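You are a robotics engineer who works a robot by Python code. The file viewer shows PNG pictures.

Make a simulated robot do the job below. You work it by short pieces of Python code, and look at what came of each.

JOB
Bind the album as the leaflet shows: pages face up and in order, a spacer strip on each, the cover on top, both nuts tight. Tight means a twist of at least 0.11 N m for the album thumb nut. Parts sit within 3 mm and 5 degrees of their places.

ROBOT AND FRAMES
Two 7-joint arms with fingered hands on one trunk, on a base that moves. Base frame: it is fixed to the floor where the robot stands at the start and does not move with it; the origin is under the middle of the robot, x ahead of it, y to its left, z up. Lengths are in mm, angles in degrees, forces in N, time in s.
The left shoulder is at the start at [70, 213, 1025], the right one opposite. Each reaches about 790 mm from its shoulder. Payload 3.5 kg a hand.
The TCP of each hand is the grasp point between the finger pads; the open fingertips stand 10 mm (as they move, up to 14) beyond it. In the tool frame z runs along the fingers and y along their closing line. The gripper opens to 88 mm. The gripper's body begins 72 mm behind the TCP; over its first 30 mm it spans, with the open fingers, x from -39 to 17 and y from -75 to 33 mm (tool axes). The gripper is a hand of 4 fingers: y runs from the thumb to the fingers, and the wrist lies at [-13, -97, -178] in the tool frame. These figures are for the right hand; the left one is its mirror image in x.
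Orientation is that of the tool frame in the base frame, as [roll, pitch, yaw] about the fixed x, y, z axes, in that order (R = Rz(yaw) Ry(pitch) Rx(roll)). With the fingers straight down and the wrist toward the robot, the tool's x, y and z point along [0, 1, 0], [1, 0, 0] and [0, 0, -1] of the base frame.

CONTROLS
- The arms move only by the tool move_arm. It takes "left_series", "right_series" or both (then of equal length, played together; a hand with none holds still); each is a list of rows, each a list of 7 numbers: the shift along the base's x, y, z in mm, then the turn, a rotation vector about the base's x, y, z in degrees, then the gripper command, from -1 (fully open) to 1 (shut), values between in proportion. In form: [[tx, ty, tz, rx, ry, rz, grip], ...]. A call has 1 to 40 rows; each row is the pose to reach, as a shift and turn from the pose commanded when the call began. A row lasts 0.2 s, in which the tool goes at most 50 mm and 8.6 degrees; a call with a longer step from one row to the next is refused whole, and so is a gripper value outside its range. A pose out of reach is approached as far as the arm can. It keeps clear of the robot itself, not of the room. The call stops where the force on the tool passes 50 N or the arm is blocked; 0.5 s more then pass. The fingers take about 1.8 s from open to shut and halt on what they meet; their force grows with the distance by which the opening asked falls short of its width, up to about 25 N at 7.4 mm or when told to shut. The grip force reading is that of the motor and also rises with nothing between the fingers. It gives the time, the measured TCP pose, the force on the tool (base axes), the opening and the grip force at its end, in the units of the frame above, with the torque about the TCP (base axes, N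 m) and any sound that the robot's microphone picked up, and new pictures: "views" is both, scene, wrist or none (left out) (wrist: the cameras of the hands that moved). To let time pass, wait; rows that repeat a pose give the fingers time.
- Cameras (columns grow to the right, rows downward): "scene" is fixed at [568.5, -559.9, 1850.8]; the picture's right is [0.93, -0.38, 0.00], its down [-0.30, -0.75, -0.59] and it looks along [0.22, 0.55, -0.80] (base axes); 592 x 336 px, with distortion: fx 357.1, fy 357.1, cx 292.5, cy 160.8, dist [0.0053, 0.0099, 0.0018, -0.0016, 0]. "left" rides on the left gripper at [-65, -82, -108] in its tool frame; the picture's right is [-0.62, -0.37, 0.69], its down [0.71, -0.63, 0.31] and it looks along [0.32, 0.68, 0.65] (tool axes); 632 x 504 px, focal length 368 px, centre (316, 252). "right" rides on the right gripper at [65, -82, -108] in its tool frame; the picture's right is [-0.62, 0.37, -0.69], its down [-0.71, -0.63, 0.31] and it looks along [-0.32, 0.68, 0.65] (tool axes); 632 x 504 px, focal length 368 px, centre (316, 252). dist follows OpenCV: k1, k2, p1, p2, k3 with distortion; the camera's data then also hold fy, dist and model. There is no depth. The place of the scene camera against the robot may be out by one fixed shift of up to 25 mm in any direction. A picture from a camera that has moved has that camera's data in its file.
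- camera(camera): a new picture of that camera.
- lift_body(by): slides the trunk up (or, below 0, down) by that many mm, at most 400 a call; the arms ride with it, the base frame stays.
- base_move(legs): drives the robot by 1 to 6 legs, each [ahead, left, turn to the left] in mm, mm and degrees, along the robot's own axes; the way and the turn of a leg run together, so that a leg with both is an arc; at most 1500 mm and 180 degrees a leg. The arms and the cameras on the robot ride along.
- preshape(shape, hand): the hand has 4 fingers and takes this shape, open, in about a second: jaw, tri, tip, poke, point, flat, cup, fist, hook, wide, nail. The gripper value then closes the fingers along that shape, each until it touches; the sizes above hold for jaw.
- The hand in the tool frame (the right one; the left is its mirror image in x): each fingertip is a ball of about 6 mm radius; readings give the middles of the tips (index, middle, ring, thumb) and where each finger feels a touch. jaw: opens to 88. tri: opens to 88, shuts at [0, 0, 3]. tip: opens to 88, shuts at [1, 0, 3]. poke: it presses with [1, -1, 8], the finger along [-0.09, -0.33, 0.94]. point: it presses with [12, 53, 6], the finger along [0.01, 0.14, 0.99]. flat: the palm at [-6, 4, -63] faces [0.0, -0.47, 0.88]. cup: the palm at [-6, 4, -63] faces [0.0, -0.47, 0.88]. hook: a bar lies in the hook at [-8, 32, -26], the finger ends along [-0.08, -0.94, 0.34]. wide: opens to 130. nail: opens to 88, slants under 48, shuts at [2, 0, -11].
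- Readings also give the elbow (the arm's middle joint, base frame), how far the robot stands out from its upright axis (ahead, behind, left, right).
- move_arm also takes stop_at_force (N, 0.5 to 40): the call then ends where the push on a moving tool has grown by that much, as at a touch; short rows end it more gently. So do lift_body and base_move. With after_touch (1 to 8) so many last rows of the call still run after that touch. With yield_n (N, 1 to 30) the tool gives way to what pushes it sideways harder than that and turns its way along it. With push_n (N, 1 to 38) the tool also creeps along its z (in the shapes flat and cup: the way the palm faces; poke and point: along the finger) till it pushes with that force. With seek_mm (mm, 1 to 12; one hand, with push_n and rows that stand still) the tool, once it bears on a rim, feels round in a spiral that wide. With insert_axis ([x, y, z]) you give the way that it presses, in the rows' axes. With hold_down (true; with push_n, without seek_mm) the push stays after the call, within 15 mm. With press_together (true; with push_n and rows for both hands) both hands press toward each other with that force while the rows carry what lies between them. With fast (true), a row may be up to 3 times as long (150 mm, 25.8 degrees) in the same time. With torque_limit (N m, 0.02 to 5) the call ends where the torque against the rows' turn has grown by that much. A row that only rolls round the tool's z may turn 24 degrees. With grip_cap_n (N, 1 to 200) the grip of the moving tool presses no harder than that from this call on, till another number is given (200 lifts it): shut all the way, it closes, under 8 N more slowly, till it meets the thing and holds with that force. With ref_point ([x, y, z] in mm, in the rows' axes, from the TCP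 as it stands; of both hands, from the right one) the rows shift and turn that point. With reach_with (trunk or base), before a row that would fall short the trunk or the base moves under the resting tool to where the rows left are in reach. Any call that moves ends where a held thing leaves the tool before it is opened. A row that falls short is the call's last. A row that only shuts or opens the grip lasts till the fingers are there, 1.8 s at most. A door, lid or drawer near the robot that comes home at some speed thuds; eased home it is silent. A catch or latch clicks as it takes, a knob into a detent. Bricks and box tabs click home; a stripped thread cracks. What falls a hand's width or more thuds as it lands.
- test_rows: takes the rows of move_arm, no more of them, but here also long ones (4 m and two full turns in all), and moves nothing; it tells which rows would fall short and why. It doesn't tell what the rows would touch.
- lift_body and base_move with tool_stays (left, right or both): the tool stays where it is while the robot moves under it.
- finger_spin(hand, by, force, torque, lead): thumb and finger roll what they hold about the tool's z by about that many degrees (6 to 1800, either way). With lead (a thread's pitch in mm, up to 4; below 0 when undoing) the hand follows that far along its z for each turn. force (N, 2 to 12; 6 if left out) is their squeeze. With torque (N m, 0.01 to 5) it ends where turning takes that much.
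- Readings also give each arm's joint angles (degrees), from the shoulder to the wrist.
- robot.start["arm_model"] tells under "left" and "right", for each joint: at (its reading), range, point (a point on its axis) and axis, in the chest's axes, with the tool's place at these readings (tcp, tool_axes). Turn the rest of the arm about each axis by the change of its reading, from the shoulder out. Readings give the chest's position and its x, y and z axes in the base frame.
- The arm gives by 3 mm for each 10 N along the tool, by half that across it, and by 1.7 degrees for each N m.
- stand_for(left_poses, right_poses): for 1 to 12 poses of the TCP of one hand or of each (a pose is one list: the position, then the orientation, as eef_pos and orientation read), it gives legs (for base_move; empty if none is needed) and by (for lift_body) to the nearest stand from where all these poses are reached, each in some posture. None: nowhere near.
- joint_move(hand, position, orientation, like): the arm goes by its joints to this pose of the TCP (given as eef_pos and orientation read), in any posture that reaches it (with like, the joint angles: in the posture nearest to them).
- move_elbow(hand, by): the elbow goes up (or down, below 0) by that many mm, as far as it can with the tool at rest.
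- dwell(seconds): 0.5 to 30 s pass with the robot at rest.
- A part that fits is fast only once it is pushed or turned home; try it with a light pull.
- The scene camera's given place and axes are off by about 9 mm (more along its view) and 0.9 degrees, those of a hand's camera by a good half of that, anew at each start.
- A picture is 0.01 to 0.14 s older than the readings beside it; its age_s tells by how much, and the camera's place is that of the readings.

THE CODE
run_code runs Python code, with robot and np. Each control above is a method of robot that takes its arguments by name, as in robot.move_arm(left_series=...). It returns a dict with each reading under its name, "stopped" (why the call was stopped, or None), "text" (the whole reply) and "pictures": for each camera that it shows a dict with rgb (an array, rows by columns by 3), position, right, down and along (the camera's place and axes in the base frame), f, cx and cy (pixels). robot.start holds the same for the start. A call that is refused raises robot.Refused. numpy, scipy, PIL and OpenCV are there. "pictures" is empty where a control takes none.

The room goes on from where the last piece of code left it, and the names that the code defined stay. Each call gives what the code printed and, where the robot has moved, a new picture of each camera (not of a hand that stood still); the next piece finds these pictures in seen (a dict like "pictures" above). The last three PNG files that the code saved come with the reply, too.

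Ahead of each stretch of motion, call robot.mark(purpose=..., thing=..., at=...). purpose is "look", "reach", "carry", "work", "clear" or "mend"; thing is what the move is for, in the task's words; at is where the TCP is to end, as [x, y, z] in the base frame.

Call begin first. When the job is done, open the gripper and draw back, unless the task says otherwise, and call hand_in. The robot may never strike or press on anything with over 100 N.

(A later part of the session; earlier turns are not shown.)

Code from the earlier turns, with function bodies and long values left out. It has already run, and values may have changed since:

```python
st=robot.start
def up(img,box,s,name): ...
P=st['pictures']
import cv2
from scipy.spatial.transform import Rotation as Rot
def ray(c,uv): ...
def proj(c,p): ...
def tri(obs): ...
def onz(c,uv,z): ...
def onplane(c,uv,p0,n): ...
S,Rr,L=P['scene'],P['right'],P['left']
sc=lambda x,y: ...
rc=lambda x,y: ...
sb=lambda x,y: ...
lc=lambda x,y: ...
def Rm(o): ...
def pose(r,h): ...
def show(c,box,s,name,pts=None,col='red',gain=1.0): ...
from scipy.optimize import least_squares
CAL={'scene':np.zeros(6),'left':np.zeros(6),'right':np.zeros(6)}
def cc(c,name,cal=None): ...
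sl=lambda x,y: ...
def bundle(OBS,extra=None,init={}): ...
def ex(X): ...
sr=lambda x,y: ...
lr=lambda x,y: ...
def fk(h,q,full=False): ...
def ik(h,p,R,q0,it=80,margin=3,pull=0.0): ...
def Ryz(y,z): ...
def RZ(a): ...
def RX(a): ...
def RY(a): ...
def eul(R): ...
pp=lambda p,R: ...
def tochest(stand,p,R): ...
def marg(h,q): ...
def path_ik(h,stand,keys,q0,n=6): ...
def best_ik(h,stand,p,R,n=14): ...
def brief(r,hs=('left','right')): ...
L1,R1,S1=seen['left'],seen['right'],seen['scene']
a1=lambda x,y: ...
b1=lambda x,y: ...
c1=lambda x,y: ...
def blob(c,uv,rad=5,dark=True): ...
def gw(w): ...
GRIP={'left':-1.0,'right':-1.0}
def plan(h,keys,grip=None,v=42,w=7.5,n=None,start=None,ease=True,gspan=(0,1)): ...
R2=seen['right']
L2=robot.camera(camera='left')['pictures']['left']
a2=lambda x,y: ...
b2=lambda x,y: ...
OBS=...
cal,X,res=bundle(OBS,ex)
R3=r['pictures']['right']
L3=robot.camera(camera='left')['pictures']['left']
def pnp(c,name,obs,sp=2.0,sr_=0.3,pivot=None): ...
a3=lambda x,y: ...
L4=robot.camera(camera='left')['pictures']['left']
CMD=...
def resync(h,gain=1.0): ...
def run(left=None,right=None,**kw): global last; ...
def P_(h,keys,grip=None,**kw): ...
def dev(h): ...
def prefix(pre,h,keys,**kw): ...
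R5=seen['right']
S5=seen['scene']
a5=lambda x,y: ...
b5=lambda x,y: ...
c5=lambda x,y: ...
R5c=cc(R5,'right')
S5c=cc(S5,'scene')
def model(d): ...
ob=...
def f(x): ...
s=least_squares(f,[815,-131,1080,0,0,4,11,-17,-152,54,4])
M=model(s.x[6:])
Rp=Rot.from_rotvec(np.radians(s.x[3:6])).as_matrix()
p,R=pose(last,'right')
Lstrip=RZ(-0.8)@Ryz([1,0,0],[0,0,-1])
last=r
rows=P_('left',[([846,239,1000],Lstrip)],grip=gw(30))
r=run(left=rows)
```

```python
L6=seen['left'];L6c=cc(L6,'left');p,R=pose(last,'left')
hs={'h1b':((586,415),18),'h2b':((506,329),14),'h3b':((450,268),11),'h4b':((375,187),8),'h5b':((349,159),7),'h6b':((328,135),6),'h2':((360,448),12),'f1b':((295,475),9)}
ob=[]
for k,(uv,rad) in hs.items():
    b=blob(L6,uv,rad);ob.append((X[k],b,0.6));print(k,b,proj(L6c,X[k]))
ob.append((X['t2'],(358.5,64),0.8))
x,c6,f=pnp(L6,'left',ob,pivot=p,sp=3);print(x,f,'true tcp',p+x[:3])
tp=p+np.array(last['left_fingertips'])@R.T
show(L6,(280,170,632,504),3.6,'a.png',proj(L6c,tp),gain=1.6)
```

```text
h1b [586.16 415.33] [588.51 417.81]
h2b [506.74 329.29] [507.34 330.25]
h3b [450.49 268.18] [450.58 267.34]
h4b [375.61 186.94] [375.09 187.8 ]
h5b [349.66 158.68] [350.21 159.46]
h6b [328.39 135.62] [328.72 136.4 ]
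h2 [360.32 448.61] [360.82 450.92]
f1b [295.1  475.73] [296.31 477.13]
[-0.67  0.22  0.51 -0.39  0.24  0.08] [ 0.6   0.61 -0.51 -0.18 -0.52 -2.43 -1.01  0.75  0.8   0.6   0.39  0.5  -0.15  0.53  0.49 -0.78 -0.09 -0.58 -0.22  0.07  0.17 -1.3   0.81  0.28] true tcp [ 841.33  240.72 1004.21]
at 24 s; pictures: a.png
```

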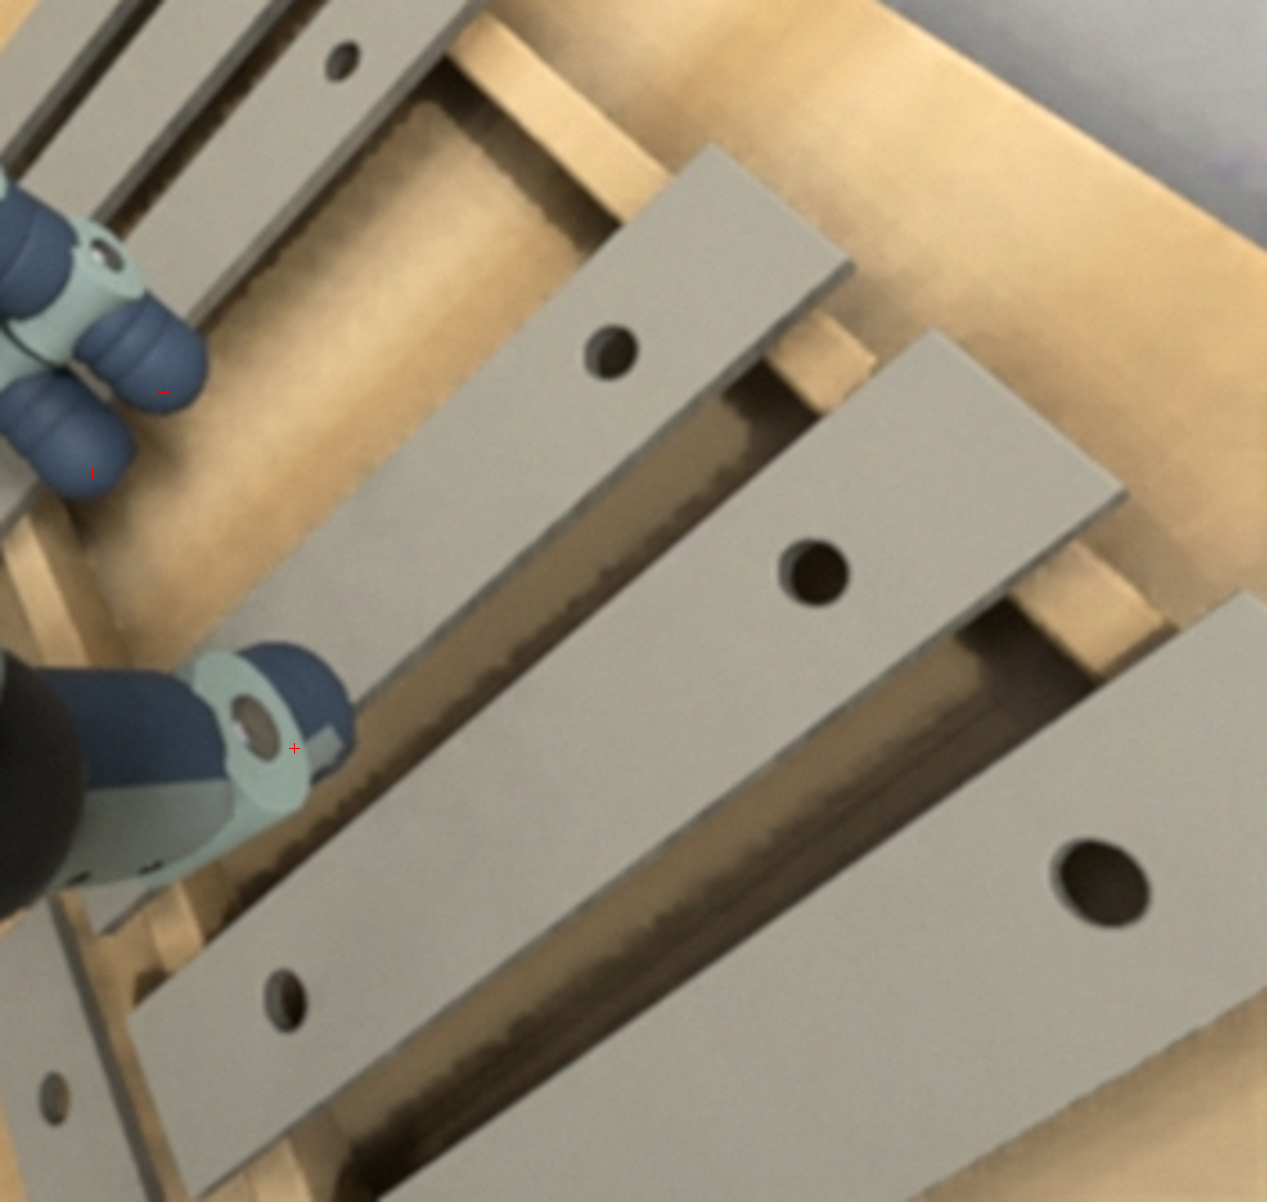

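```python
for i in range(3):
    r=robot.camera(camera='left');c=r['pictures']['left']
    print(r.get('time'),r.get('left_eef_pos'),r.get('left_orientation'),c['position'],r.get('left_fingertips'),r.get('right_eef_pos'))
print(L6['position'],last['left_eef_pos'])
for h in ['left','right']:
    p,R=pose(st,h);c=P[h];print(h,R.T@(c['position']-p),R.T@np.array([c['right'],c['down'],c['along']]).T)
p,R=pose(r,'left');c=r['pictures']['left'];print(R.T@(c['position']-p))
```

```text
None None None [ 761.5  173.8 1112.4] None None
None None None [ 761.5  173.8 1112.4] None None
None None None [ 761.5  173.8 1112.4] None None
[ 761.5  173.8 1112.4] [842.0, 240.5, 1003.7]
left [ -66.39  -82.1  -107.68] [[-0.62  0.71  0.33]
 [-0.37 -0.63  0.68]
 [ 0.69  0.3   0.65]]
right [  64.95  -81.47 -107.27] [[-0.62 -0.71 -0.33]
 [ 0.37 -0.63  0.68]
 [-0.69  0.3   0.65]]
Traceback (most recent call last):
  File "code26", line 8, in <module>
    p,R=pose(r,'left');c=r['pictures']['left'];print(R.T@(c['position']-p))
        ~~~~^^^^^^^^^^
  File "code4", line 6, in pose
    def pose(r,h): return np.array(r[h+'_eef_pos'],float),Rm(r[h+'_orientation'])
                                   ~^^^^^^^^^^^^^^
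KeyError: 'left_eef_pos'
at 24 s; pictures: none, as the robot has not moved
```

```python
MNT={}
for h,sg in (('left',-1),('right',1)):
    p,R=pose(st,h);c=P[h]
    A=R.T@np.array([c['right'],c['down'],c['along']]).T
    MNT[h]=[np.array([65.*sg,-82,-108]),A]
np.set_printoptions(precision=4);print(MNT)
# symmetric average of the two mounts
Mx=np.diag([-1,1,1.]);Al=Mx@MNT['left'][1]@Mx
A=(Al+MNT['right'][1])/2;U,_,Vt=np.linalg.svd(A);A=U@Vt;MNT['right'][1]=A;MNT['left'][1]=Mx@A@Mx;print(A)
np.set_printoptions(precision=2)
def tcp_of(c,h):
    M=np.array([c['right'],c['down'],c['along']],float).T;U,_,Vt=np.linalg.svd(M);M=U@Vt
    R=M@MNT[h][1].T;return np.array(c['position'])-R@MNT[h][0],R
for n,c in [('L1',L1),('L2',L2),('L3',L3),('L4',L4),('L6',L6)]: 
    p,R=tcp_of(c,'left');print(n,p,np.array(eul(R)))
for n,c in [('R2',R2),('R3',R3),('R5',R5),('now',robot.camera(camera='right')['pictures']['right'])]:
    p,R=tcp_of(c,'right');print(n,p,np.array(eul(R)))
print(np.array(eul(CMD['right'][1])))
print(robot.test_rows(left_series=[[0,0,0,0,0,0,GRIP['left']]],right_series=[[0,0,0,0,0,0,1]])['text'])
```

```text
{'left': [array([ -65.,  -82., -108.]), array([[-0.6198,  0.7138,  0.326 ],
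       [-0.3668, -0.6308,  0.6838],
       [ 0.6938,  0.3042,  0.6528]])], 'right': [array([  65.,  -82., -108.]), array([[-0.6212, -0.7122, -0.3272],
       [ 0.3655, -0.6326,  0.6829],
       [-0.6934,  0.3044,  0.6532]])]}
[[-0.6204 -0.713  -0.3267]
 [ 0.3662 -0.6317  0.6833]
 [-0.6935  0.3043  0.653 ]]
L1 [ 775.05  370.7  1321.6 ] [-179.73    0.01  100.88]
L2 [ 773.99  371.09 1321.3 ] [-179.82    0.13  100.87]
L3 [ 773.92  371.01 1321.33] [-179.84    0.12  100.87]
L4 [ 774.19  371.11 1321.21] [-179.83    0.13  100.87]
L6 [ 844.35  238.04 1004.59] [-179.89   -0.31   89.06]
R2 [ 841.27  328.23 1041.35] [178.82 -82.89  90.54]
R3 [ 837.75  371.92 1019.52] [177.31 -82.23  92.11]
R5 [ 835.53 -279.93 1084.07] [-89.86  -0.08  11.52]
now [ 835.32 -279.43 1084.08] [-89.86  -0.08  11.51]
[-90.11  -0.18  11.5 ]
every row is in reach
left fingertips at the last pose, as now bent (base frame): [[865.0, 230.0, 998.0], [866.0, 244.0, 998.0], [839.0, 259.0, 1047.0], [823.0, 238.0, 999.0]]
right fingertips at the last pose, as now bent (base frame): [[839.0, -276.0, 1079.0], [823.0, -280.0, 1079.0], [811.0, -285.0, 1080.0], [833.0, -279.0, 1092.0]]
at 24 s; pictures: scene
```

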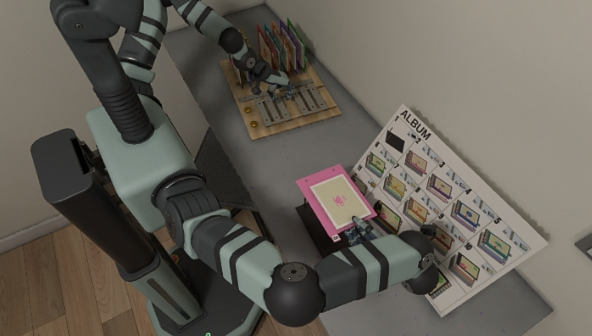

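```python
def tipsw(c,h,ft): 
    p,R=tcp_of(c,h);return p+np.array(ft)@R.T
OBS=[o for o in OBS if isinstance(o[2],str) or o[0]=='scene']
tl=tipsw(L,'left',st['left_fingertips']);tr=tipsw(Rr,'right',st['right_fingertips'])
OBS+=[('left',L,tl[0],lc(668,918),2),('left',L,tl[1],lc(588,1015),2),('left',L,tl[2],lc(487,1087),2),('left',L,tl[3],(522/1.3,600/1.3),8)]
OBS+=[('right',Rr,tr[0],rc(520,818),2),('right',Rr,tr[1],rc(580,897),2),('right',Rr,tr[2],rc(655,957),2),('right',Rr,tr[3],((1146-821)/1.3,605/1.3),8)]
t2=tipsw(R2,'right',[[5.4,14.1,3.2],[-8.6,14,2.6],[-23.3,13.9,0],[0,-14.5,3.]])
OBS+=[('right',R2,t2[0],a2(962,503),2),('right',R2,t2[1],a2(1022,570),2),('right',R2,t2[2],a2(1098,626),2),('right',R2,t2[3],a2(890,700),3),('left',L2,t2[3],b2(730,516),1.5),('left',L2,t2[0],b2(634,388),1.5)]
t3=tipsw(R3,'right',[[5.0,12.2,2.8],[-8.8,12.3,2.9],[-23.4,12.6,0.2],[0.1,-12.9,3.2]])
OBS+=[('right',R3,t3[0],a3(672,484),2),('right',R3,t3[1],a3(742,562),2),('left',L3,t3[3],(440+507/7,230+703/7),1.2)]
a6=lambda x,y:(280+x/3.6,170+y/3.6)
t6=tipsw(L6,'left',[[-6.6,21.1,2.6],[7.0,21,3.1],[0,0,0],[0,-22,2.4]])
OBS+=[('left',L6,t6[0],a6(158,364),2),('left',L6,t6[1],a6(85,450),2),('left',L6,t6[3],a6(292,702),3)]
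for k,uv in {'h1b':(1101,883),'h2b':(814,572),'h3b':(610,352),'h4b':(342,61),'h2':(285,1000),'f1b':(54,1098)}.items(): OBS.append(('left',L6,k,a6(*uv),0.5))
OBS+=[('left',L6,'h5b',(349.3,158.7),0.5),('left',L6,'h6b',(328.2,135.6),0.5),('left',L6,'t2',(358.5,64),0.8)]
OBS+=[('right',R3,'f1b',blob(R3,(491,452),14),0.7),('right',R3,'h6',blob(R3,(601,175),9),0.7),('right',R5,'c2',a5(706,40),0.6),('right',R5,'pb2',a5(832,138),1.0),('right',R5,'c3',(374,61.5),1.0)]
def ex2(X):
    r=ex(X)
    for a in ['h1','h2','h3','h4','h5','h6','f1','f2']: r.append((np.linalg.norm(X[a]-X[a+'b'])-80)/0.2)
    r.append((np.linalg.norm(X['pb1']-X['pb2'])-80)/0.3)
    return r
cal,X,res=bundle(OBS,ex2);CAL.update(cal)
print(cal,np.sqrt(np.mean(res**2)))
for k in X:
    if k[0] in 'pchfn' or k.endswith('_tr'): print(k,X[k])
L6c=cc(L6,'left');zs=X['h3b'][2]
e=[onz(L6c,a6(*uv),zs) for uv in [(711,143),(853,260),(932,326),(1127,490),(1245,588),(128,1018),(190,1195)]];print(np.array(e))
print('thick',onplane(L6c,a6(250,280),onz(L6c,a6(240,262),zs),[1,0,0]),onz(L6c,a6(240,262),zs))
print('hole',[onz(L6c,a6(*uv),zs) for uv in [(778,572),(851,572),(814,538),(814,607)]])
```

```text
{'scene': array([ 2.22,  9.8 , -1.55, -1.04, -0.38, -0.13]), 'left': array([ 0.17,  2.88,  8.82,  0.05,  0.02, -0.14]), 'right': array([-5.34,  0.84, 10.11, -0.04, -0.26,  0.42])} 0.6091936376211706
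blue_tr [ 782.23  384.29 1077.75]
c1 [ 749.14 -126.16  942.1 ]
c2 [ 879.01 -117.41  942.03]
c3 [ 890.97 -286.43  942.09]
c4 [ 761.9  -295.87  942.08]
f1 [749.09 332.9  952.36]
f1b [829.14 331.18 952.34]
f2 [898.68 332.94 952.37]
f2b [978.66 330.85 952.4 ]
green_tr [ 991.71  381.29 1077.38]
h1 [781.73 279.38 964.1 ]
h1b [780.51 199.37 964.08]
h2 [815.22 278.68 964.01]
h2b [813.53 198.72 964.1 ]
h3 [847.7  277.78 964.04]
h3b [846.59 197.96 964.17]
h4 [913.45 276.82 964.11]
h4b [912.54 196.87 964.15]
h5 [946.41 276.06 964.13]
h5b [945.1  196.11 964.18]
h6 [979.41 275.61 964.05]
h6b [978.2  195.57 964.15]
lf_tr [1107.88 -503.09 1207.13]
nut1 [737.85 275.79 954.85]
nut2 [736.57 205.49 955.12]
orange_tr [ 931.74  381.86 1077.49]
pb1 [ 775.65 -134.92  942.12]
pb2 [ 855.55 -129.73  942.2 ]
pink_tl [ 844.87  554.87 1076.81]
pink_tr [ 842.91  384.33 1076.47]
pip [ 869.2   301.52 1059.21]
pt1 [ 775.5  -134.77 1010.43]
pt2 [ 855.47 -129.67 1009.68]
purple_tl [ 964.17  551.18 1076.11]
purple_tr [ 962.58  381.89 1077.54]
teal_tr [ 902.17  382.32 1076.72]
yellow_tr [ 812.04  384.26 1076.54]
[[856.71 173.36 964.17]
 [834.56 173.64 964.17]
 [823.96 173.83 964.17]
 [801.94 174.31 964.17]
 [790.98 174.48 964.17]
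 [826.2  302.4  964.17]
 [805.22 303.09 964.17]]
thick [900.96 230.63 959.83] [900.96 228.7  964.17]
hole [array([815.74, 201.3 , 964.17]), array([811.3 , 196.13, 964.17]), array([815.97, 196.38, 964.17]), array([811.01, 201.06, 964.17])]
at 24 s; pictures: none, as the robot has not moved
```

```python
PIC={}
def look(h):
    c=robot.camera(camera=h)['pictures'][h];PIC[h]=c
    if h!='scene': CMD[h]=tcp_of(c,h)
    return c
def go(h,keys,grip=None,v=42,w=7.5,n=None,gspan=(0,1),quiet=False,**kw):
    look(h)
    rows=plan(h,keys,grip,v=v,w=w,n=n,start=CMD[h],gspan=gspan)
    r=run(**{h:rows},**kw);look(h)
    if not quiet: rep(h,keys[-1])
    return r
def rep(h,key=None):
    p,R=CMD[h];s=f"{h} t={last['time']} at {p} stopped={last['stopped']} F{last[h+'_wrist_force']} T{last[h+'_ft_torque']} w={last[h+'_gripper_width']} f={last[h+'_finger_force']}"
    if key is not None: s+=f" err {p-np.array(key[0])} {Rot.from_matrix(R@key[1].T).as_rotvec(degrees=True)}"
    print(s)
    if last.get(h+'_touch') is not None: print('   touch',last[h+'_touch'])
    if last.get('sound'): print('   sound',last['sound'])
r=go('left',[([848.6,237.9,976],Lstrip)],grip=gw(24),v=14);print(r['left_fingertips'])
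ft=np.array(r['left_fingertips']);xt=830.3-ft[3,1]
r=go('left',[([xt,237.9,964.8],Lstrip)],v=4,stop_at_force=4);print(r['left_fingertips'])
show(PIC['left'],(230,170,632,504),3,'a.png',gain=1.6)
```

```text
left t=24.9 at [850.38 235.61 974.91] stopped=None F[-0.1, 0.7, -0.3] T[0.01, 0.0, 0.03] w=24.0 f=0.1 err [ 1.78 -2.29 -1.09] [ 0.09 -0.28 -0.15]
[[-6.4, 18.1, 3.8], [7.2, 18.2, 2.7], [20.6, -6.7, -46.9], [0.4, -18.2, 1.6]]
left t=26.2 at [848.18 239.86 965.08] stopped=None F[-0.5, 0.1, -0.6] T[-0.01, 0.01, 0.01] w=23.9 f=0.1 err [-0.32  1.96  0.28] [-0.34 -0.04 -0.1 ]
[[-6.4, 18.1, 3.8], [7.2, 18.2, 2.7], [20.6, -6.7, -46.9], [0.0, -18.3, 2.6]]
at 26 s; pictures: scene, left, a.png
```

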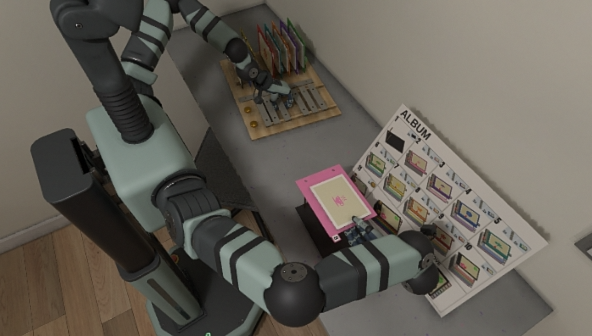

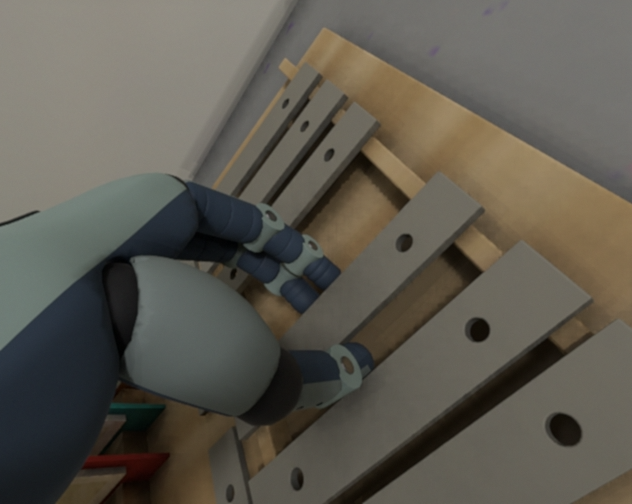

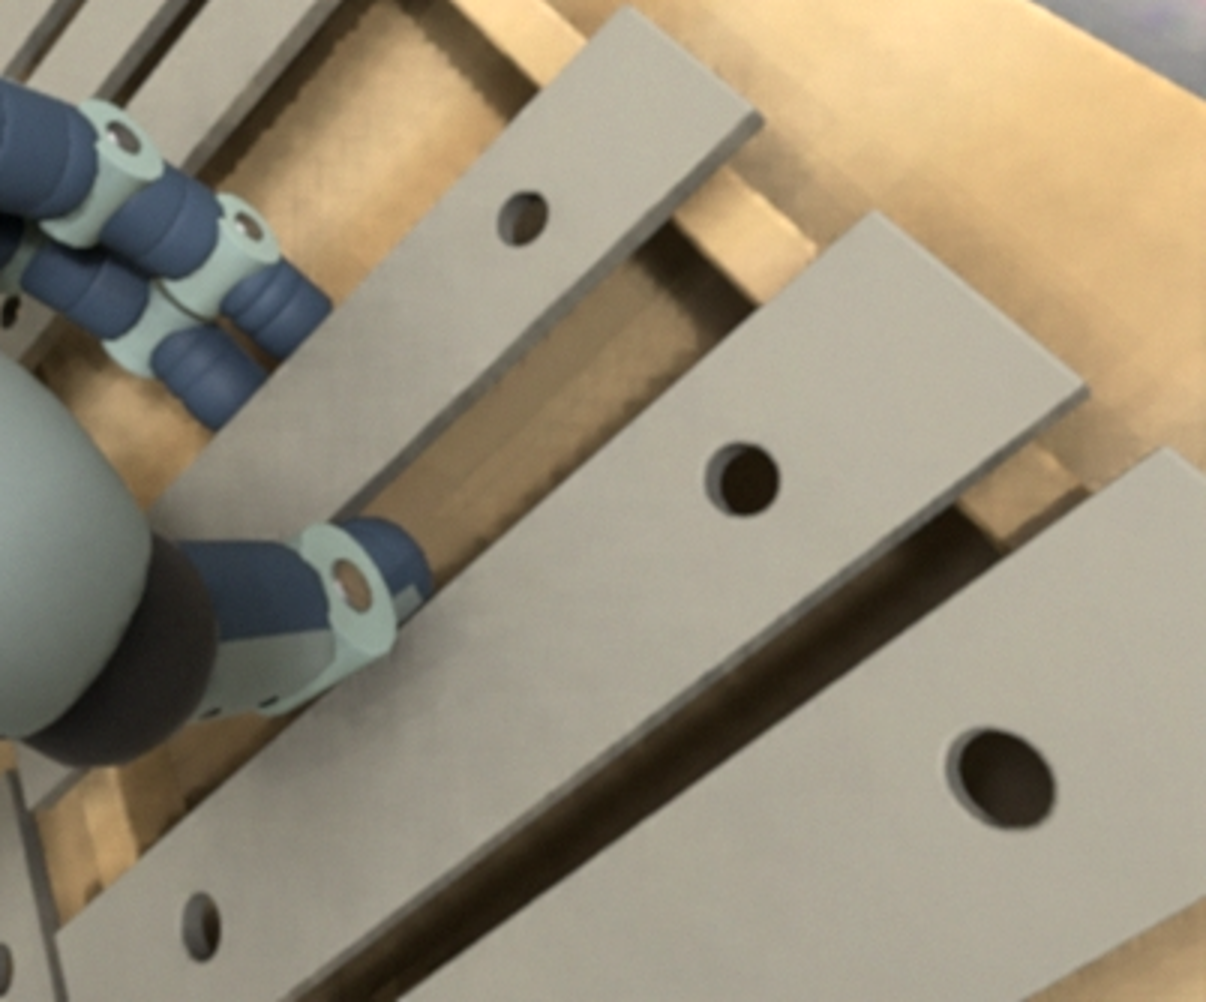

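```python
L7=PIC['left'];p,R=CMD['left']
a7=lambda x,y:(230+x/3,170+y/3)
ob=[(X['h1b'],a7(1000,778),.6),(X['h4b'],blob(L7,(329,155),9),.6),(X['h5b'],blob(L7,(305,126),7),.6),(X['h6b'],blob(L7,(286,103),6),.6),(X['t2'],(324.5,28),.8),(X['f1b'],blob(L7,(230,493),9),.8)]
x,c7,f=pnp(L7,'left',ob,pivot=p,sp=3,sr_=.2);print(x,f)
print('h3b',onz(c7,a7(522,218),964.15),'h2b',onz(c7,a7(742,479),964.15),'h2',onz(c7,a7(201,927),964.15))
r=run(left=[[0,0,0,0,0,0,1]],grip_cap_n=12);look('left');rep('left');print(r['left_fingertips'])
```

```text
[ 0.09 -1.4  -0.84  0.02  0.06  0.04] [ 0.22 -0.14 -0.99  0.1   0.23  0.23 -0.15  0.33  0.95 -0.32 -0.08 -0.16  0.03 -0.47 -0.28  0.1   0.3   0.2 ]
h3b [846.51 198.19 964.15] h2b [808.59 199.07 964.15] h2 [810.17 278.88 964.15]
left t=27.5 at [848.03 239.76 964.94] stopped=None F[0.1, 0.2, 0.0] T[0.02, 0.02, -0.02] w=11.1 f=12.4
   touch [[-6.4, 4.4, -0.1], [7.8, 3.9, -0.6], None, [-0.9, 0.5, -1.1]]
[[-6.1, 7.5, 1.5], [7.8, 7.3, 1.0], [21.0, -5.9, -51.1], [-1.3, -4.5, 0.3]]
at 27 s; pictures: scene, left
```

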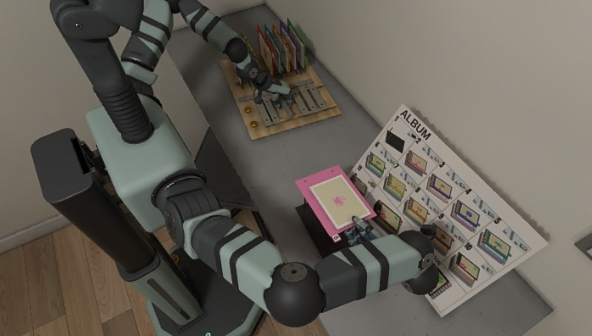

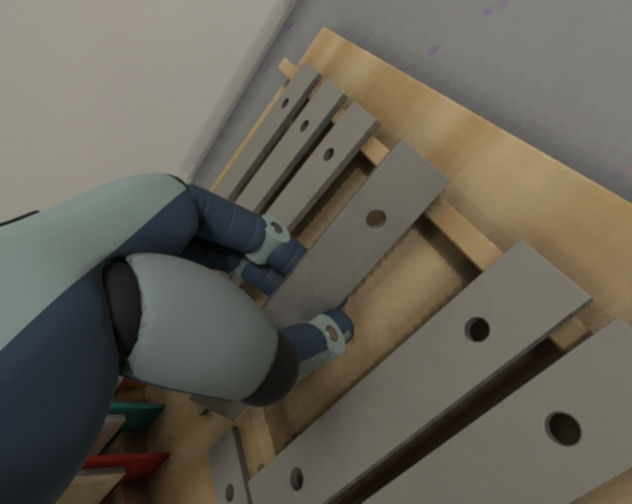

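```python
L8=PIC['left']
show(L8,(170,120,470,450),4,'a.png',gain=1.7)
S8=look('scene');show(S8,(235,60,335,140),10,'b.png',gain=1.7)
```

```text
at 27 s; pictures: a.png, b.png
```

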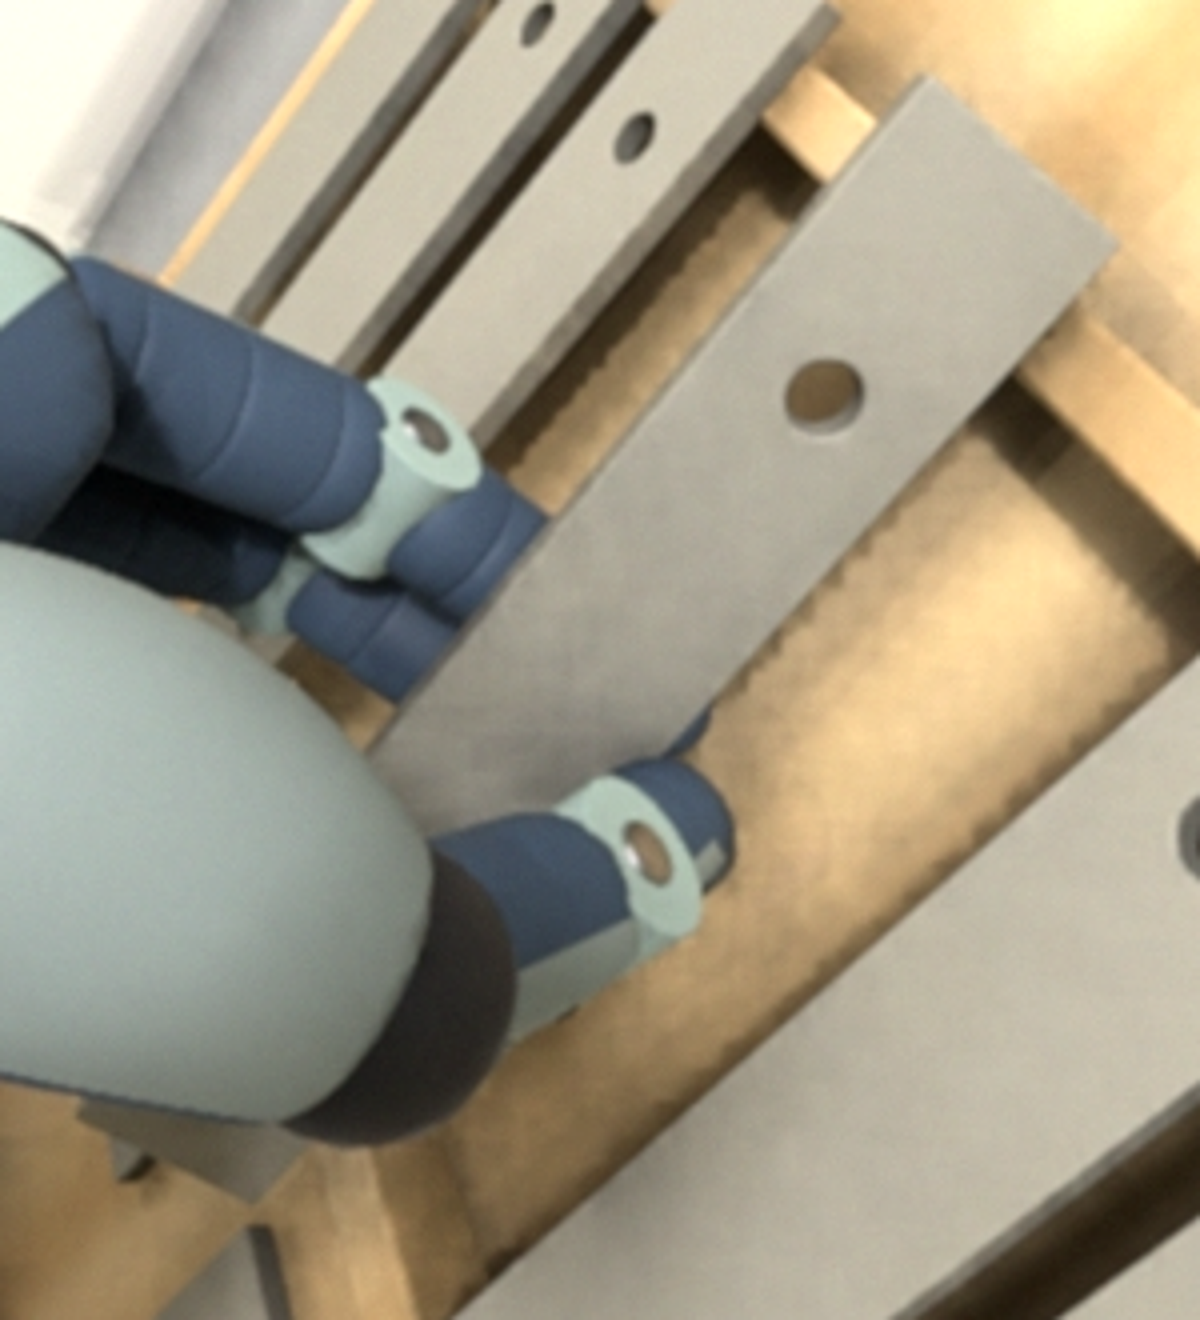

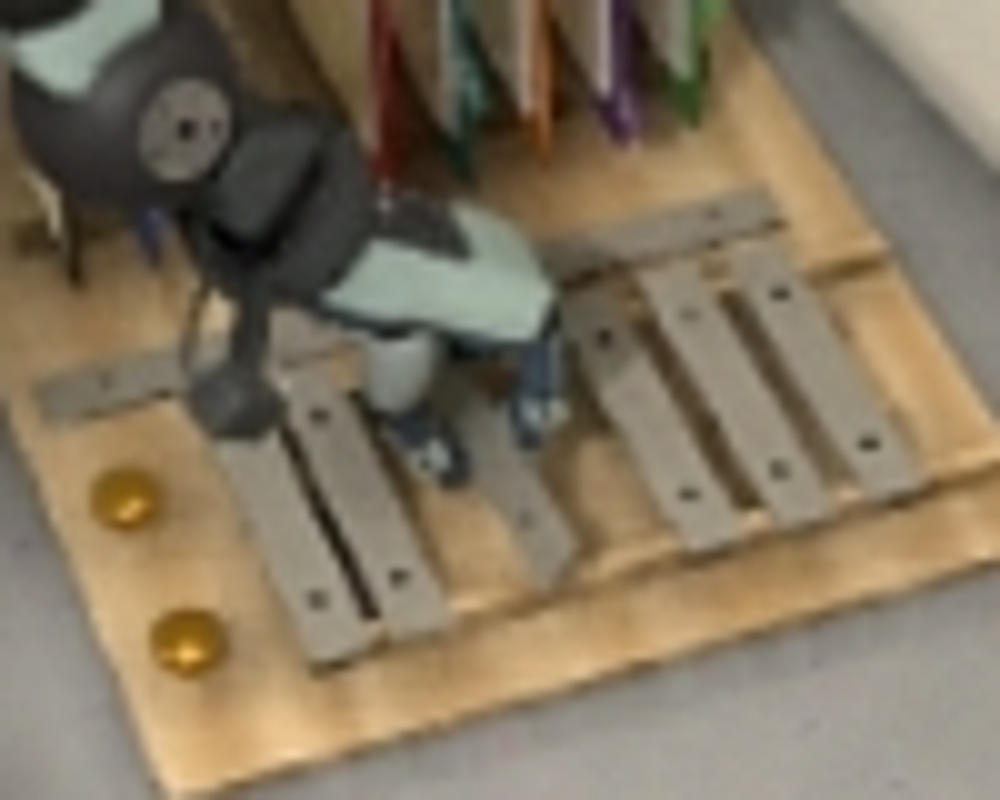

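```python
robot.mark(purpose='mend',thing='spacer strip',at=[856,240,965])
rows=[[dx,0,0,0,0,0,gw(w)] for dx,w in [(0,3),(0,8),(0,13),(0,18),(1,23),(3,28),(5.5,34),(8,40),(8,40)]]
r=run(left=rows);look('left');rep('left');print(r['left_fingertips'])
show(PIC['left'],(170,100,632,504),2.8,'a.png',gain=1.6)
```

```text
left t=30.3 at [856.45 237.76 963.56] stopped=None F[-0.2, 0.7, 0.6] T[0.03, 0.01, -0.03] w=39.5 f=0.0
[[-7.3, 26.3, 2.7], [6.6, 26.7, 3.0], [21.2, -5.5, -46.2], [0.1, -25.9, 2.5]]
at 30 s; pictures: scene, left, a.png
```

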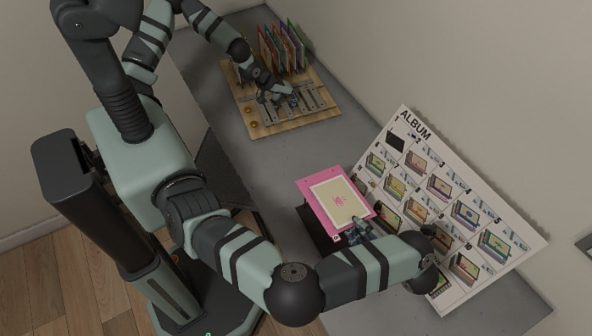

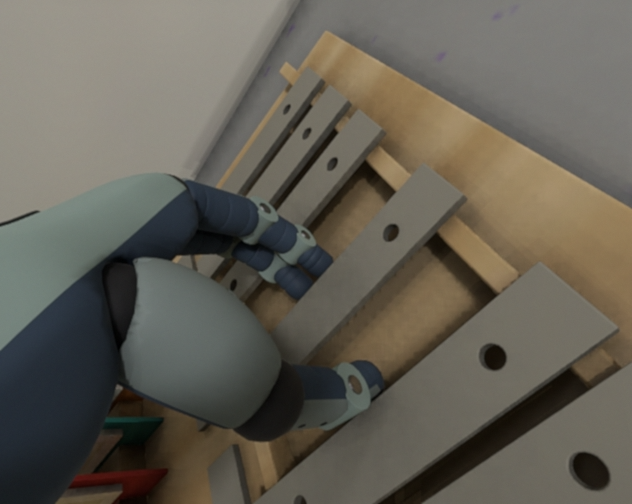

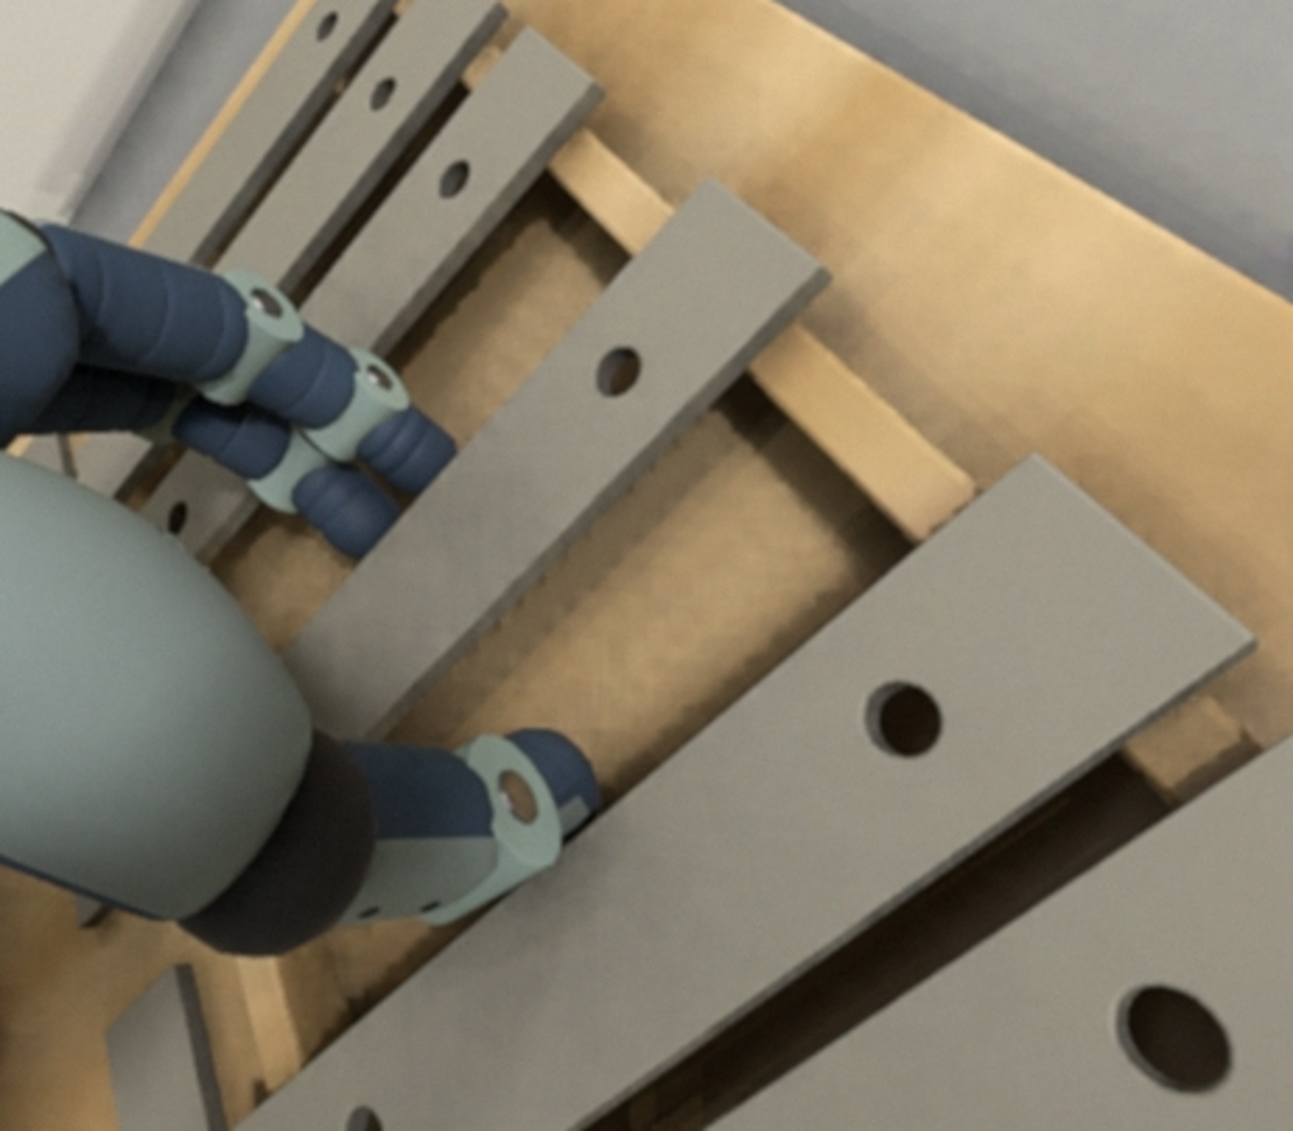

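```python
EST={}
def blend(A,B,g):
    return (A[0]+g*(B[0]-A[0]),Rot.from_rotvec(g*Rot.from_matrix(B[1]@A[1].T).as_rotvec()).as_matrix()@A[1])
def look(h):
    c=robot.camera(camera=h)['pictures'][h];PIC[h]=c;return c
def run(left=None,right=None,**kw):
    """EST: pose estimate carried by the commands and nudged by the (noisy) readings"""
    global last
    a={}
    if left and right:
        n=max(len(left),len(right));left=left+[left[-1]]*(n-len(left));right=right+[right[-1]]*(n-len(right))
    if left:a['left_series']=left
    if right:a['right_series']=right
    r=robot.move_arm(**a,**kw);last=r
    for h,rows in (('left',left),('right',right)):
        if not rows: continue
        GRIP[h]=rows[-1][6];p0,R0=EST[h]
        pred=(p0+np.array(rows[-1][:3]),Rot.from_rotvec(rows[-1][3:6],degrees=True).as_matrix()@R0)
        m=blend(tcp_of(look(h),h),pose(r,h),0.3)
        d=np.linalg.norm(rows[-1][:3])
        g=1.0 if (r['stopped'] or 'push_n' in kw or np.linalg.norm(m[0]-pred[0])>7) else (0.5 if d>80 else 0.25 if d>20 else 0.1)
        EST[h]=blend(pred,m,g);INNOV[h]=m[0]-pred[0]
    return r
INNOV={}
def rep(h):
    p,R=EST[h];print(f"{h} t={last['time']} est {p} innov {INNOV.get(h)} stopped={last['stopped']} F{last[h+'_wrist_force']} T{last[h+'_ft_torque']} w={last[h+'_gripper_width']} f={last[h+'_finger_force']}")
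    if last.get(h+'_touch') is not None: print('   touch',last[h+'_touch'])
    for k in last:
        if 'sound' in k or 'heard' in k: print('   ',k,last[k])
def PL(h,keys,grip=None,**kw): return plan(h,keys,grip,start=EST[h],**kw)
def go(h,keys,grip=None,v=42,w=7.5,n=None,gspan=(0,1),**kw):
    r=run(**{h:PL(h,keys,grip,v=v,w=w,n=n,gspan=gspan)},**kw);rep(h);return r
def localize(h,c,ob,**kw):
    p,R=tcp_of(c,h);x,c2,f=pnp(c,h,ob,pivot=p,sp=2,sr_=.2)
    EST[h]=(p+x[:3],Rot.from_rotvec(np.radians(x[3:])).as_matrix()@R);print('pnp',x,'res',np.abs(f).max().round(1),'->',EST[h][0]);return c2
EST['right']=(np.array([834.7,-280.3,1084.6]),tcp_of(look('right'),'right')[1])
L9=PIC['left'];a9=lambda x,y:(170+x/2.8,100+y/2.8)
ob=[(X['h1b'],a9(1173,1038),.6),(X['h4b'],a9(454,178),.6),(X['h5b'],a9(383,93),.6),(X['h6b'],a9(326,24),.6),(X['t2'],(328,31),.8),(X['h4'],a9(177,517),.8)]
c9=localize('left',L9,ob)
e=np.array([onz(c9,a9(*uv),964.15) for uv in [(618,371),(710,177),(829,269),(284,652),(360,735),(903,719)]]);print(e)
```

```text
pnp [-0.24 -0.73 -0.79 -0.05 -0.01  0.08] res 1.0 -> [856.21 237.04 962.77]
[[860.63 197.62 964.15]
 [871.08 173.02 964.15]
 [848.62 172.85 964.15]
 [870.98 264.01 964.15]
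 [850.2  256.68 964.15]
 [808.44 199.07 964.15]]
at 30 s; pictures: none, as the robot has not moved
```

```python
def auto_holes(c,h,names,rad_mm=6.0,est=None):
    c0=cc(c,h) if est is None else est;ob=[]
    for k in names:
        uv=proj(c0,X[k]);d=(X[k]-c0['position'])@c0['along'];rad=rad_mm*c0['f']/d
        if not(rad+2<uv[0]<632-rad-2 and rad+2<uv[1]<504-rad-2): continue
        ob.append((X[k],hole_c(c,uv,rad),.6))
    return ob
def hole_c(c,uv,rad):
    """centre of the whole hole outline (wall and opening alike)"""
    g=c['rgb'].astype(float);u,v=uv;k=4
    x0,y0=max(int(u-rad-2),0),max(int(v-rad-2),0);p=g[y0:int(v+rad+3),x0:int(u+rad+3)]
    p=cv2.resize(p,None,fx=k,fy=k,interpolation=cv2.INTER_CUBIC)
    yy,xx=np.mgrid[:p.shape[0],:p.shape[1]];xx=(xx+.5)/k+x0;yy=(yy+.5)/k+y0
    for _ in range(3):
        rr=np.hypot(xx-u,yy-v);bg=np.median(p[(rr>rad*.8)&(rr<rad*1.05)],axis=0)
        d=np.linalg.norm(p-bg,axis=2)*(rr<rad*1.05)
        m=(d>max(0.22*d.max(),0.13*np.linalg.norm(bg))).astype(np.uint8)
        n,lab,stt,cen=cv2.connectedComponentsWithStats(m)
        i=lab.ravel()[np.argmax(d*(rr<rad*.7))]
        cs,_=cv2.findContours((lab==i).astype(np.uint8),cv2.RETR_EXTERNAL,cv2.CHAIN_APPROX_NONE)
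        M=cv2.moments(cv2.convexHull(cs[0]));u,v=(M['m10']/M['m00']+.5)/k+x0,(M['m01']/M['m00']+.5)/k+y0
    return np.array([u,v])
X['h2b']=np.array([808.5,199.07,964.15]);X['h2']=np.array([810.1,279,964.15])
r=go('left',[([860.8,237.6,965.6],Lstrip)],grip=gw(29),n=3)
c=PIC['left'];ob=auto_holes(c,'left',['h1b','h2b','h4b','h5b','h6b','h4']);c9=localize('left',c,ob)
print(r['left_fingertips'])
show(c,(170,60,632,504),2.6,'a.png',[o[1] for o in ob],gain=1.6)
```

```text
left t=31.5 est [860.87 237.78 965.58] innov [ 0.65  1.85 -0.23] stopped=None F[0.0, -0.5, -1.3] T[-0.05, 0.01, 0.0] w=29.0 f=0.1
pnp [-0.05  0.05  1.38 -0.08  0.03  0.04] res 1.2 -> [861.72 238.71 966.57]
[[-6.8, 17.8, 3.3], [6.7, 20.0, 2.3], [21.4, -6.1, -48.1], [0.4, -17.1, 1.3]]
at 32 s; pictures: scene, left, a.png
```

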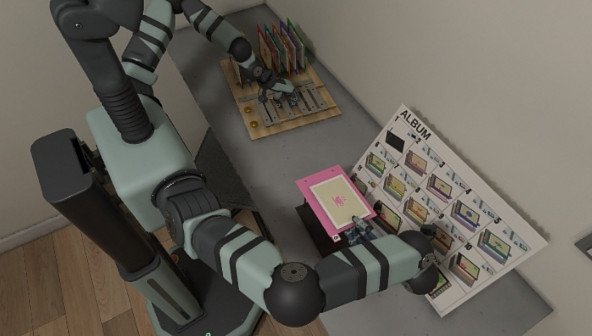

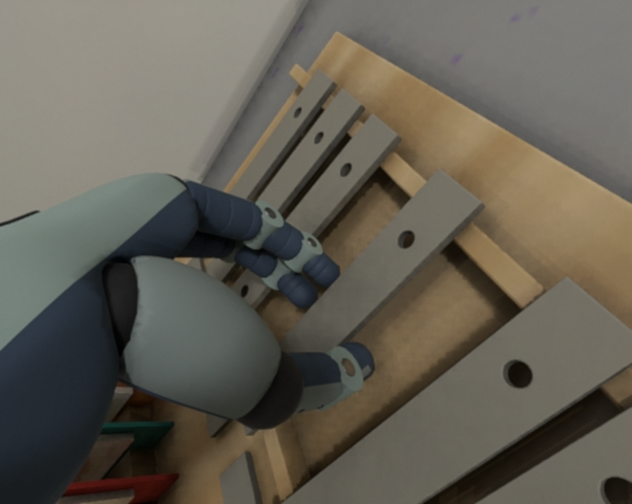

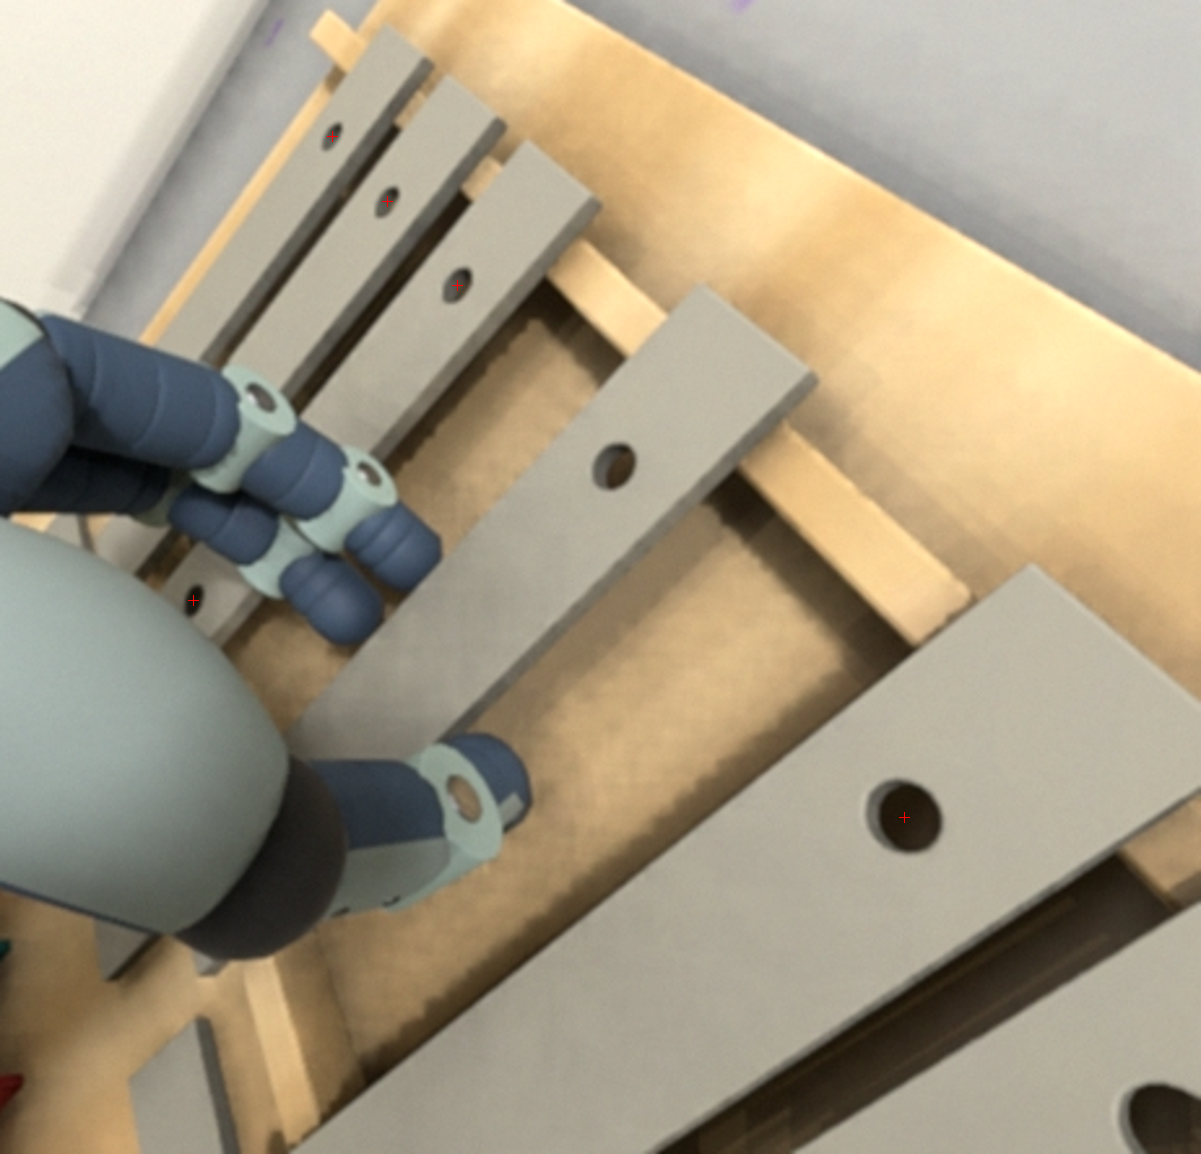

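```python
r=run(left=[[-0.7,-0.5,-1.2,0,0,0,GRIP['left']],[-0.7,-0.5,-1.2,0,0,0,1]],grip_cap_n=4);rep('left');print(r['left_fingertips'])
c=PIC['left'];ob=auto_holes(c,'left',['h1b','h2b','h4b','h5b','h6b','h4']);c9=localize('left',c,ob)
show(c,(170,60,632,504),2.6,'a.png',[o[1] for o in ob],gain=1.6)
```

```text
left t=33.1 est [860.95 238.39 965.32] innov [-0.67  1.9  -0.42] stopped=None F[1.1, -0.3, 0.3] T[0.0, -0.02, 0.0] w=17.1 f=4.2
   touch [[-7.3, 11.0, 4.3], [8.4, 11.9, 2.8], None, [-0.6, -10.5, 2.2]]
[[-7.4, 15.2, 4.0], [8.3, 14.7, 2.8], [20.8, -5.8, -49.1], [0.1, -16.3, 1.8]]
pnp [ 0.42 -1.62  0.77 -0.    0.09  0.09] res 2.6 -> [860.66 238.48 965.9 ]
at 33 s; pictures: scene, left, a.png
```

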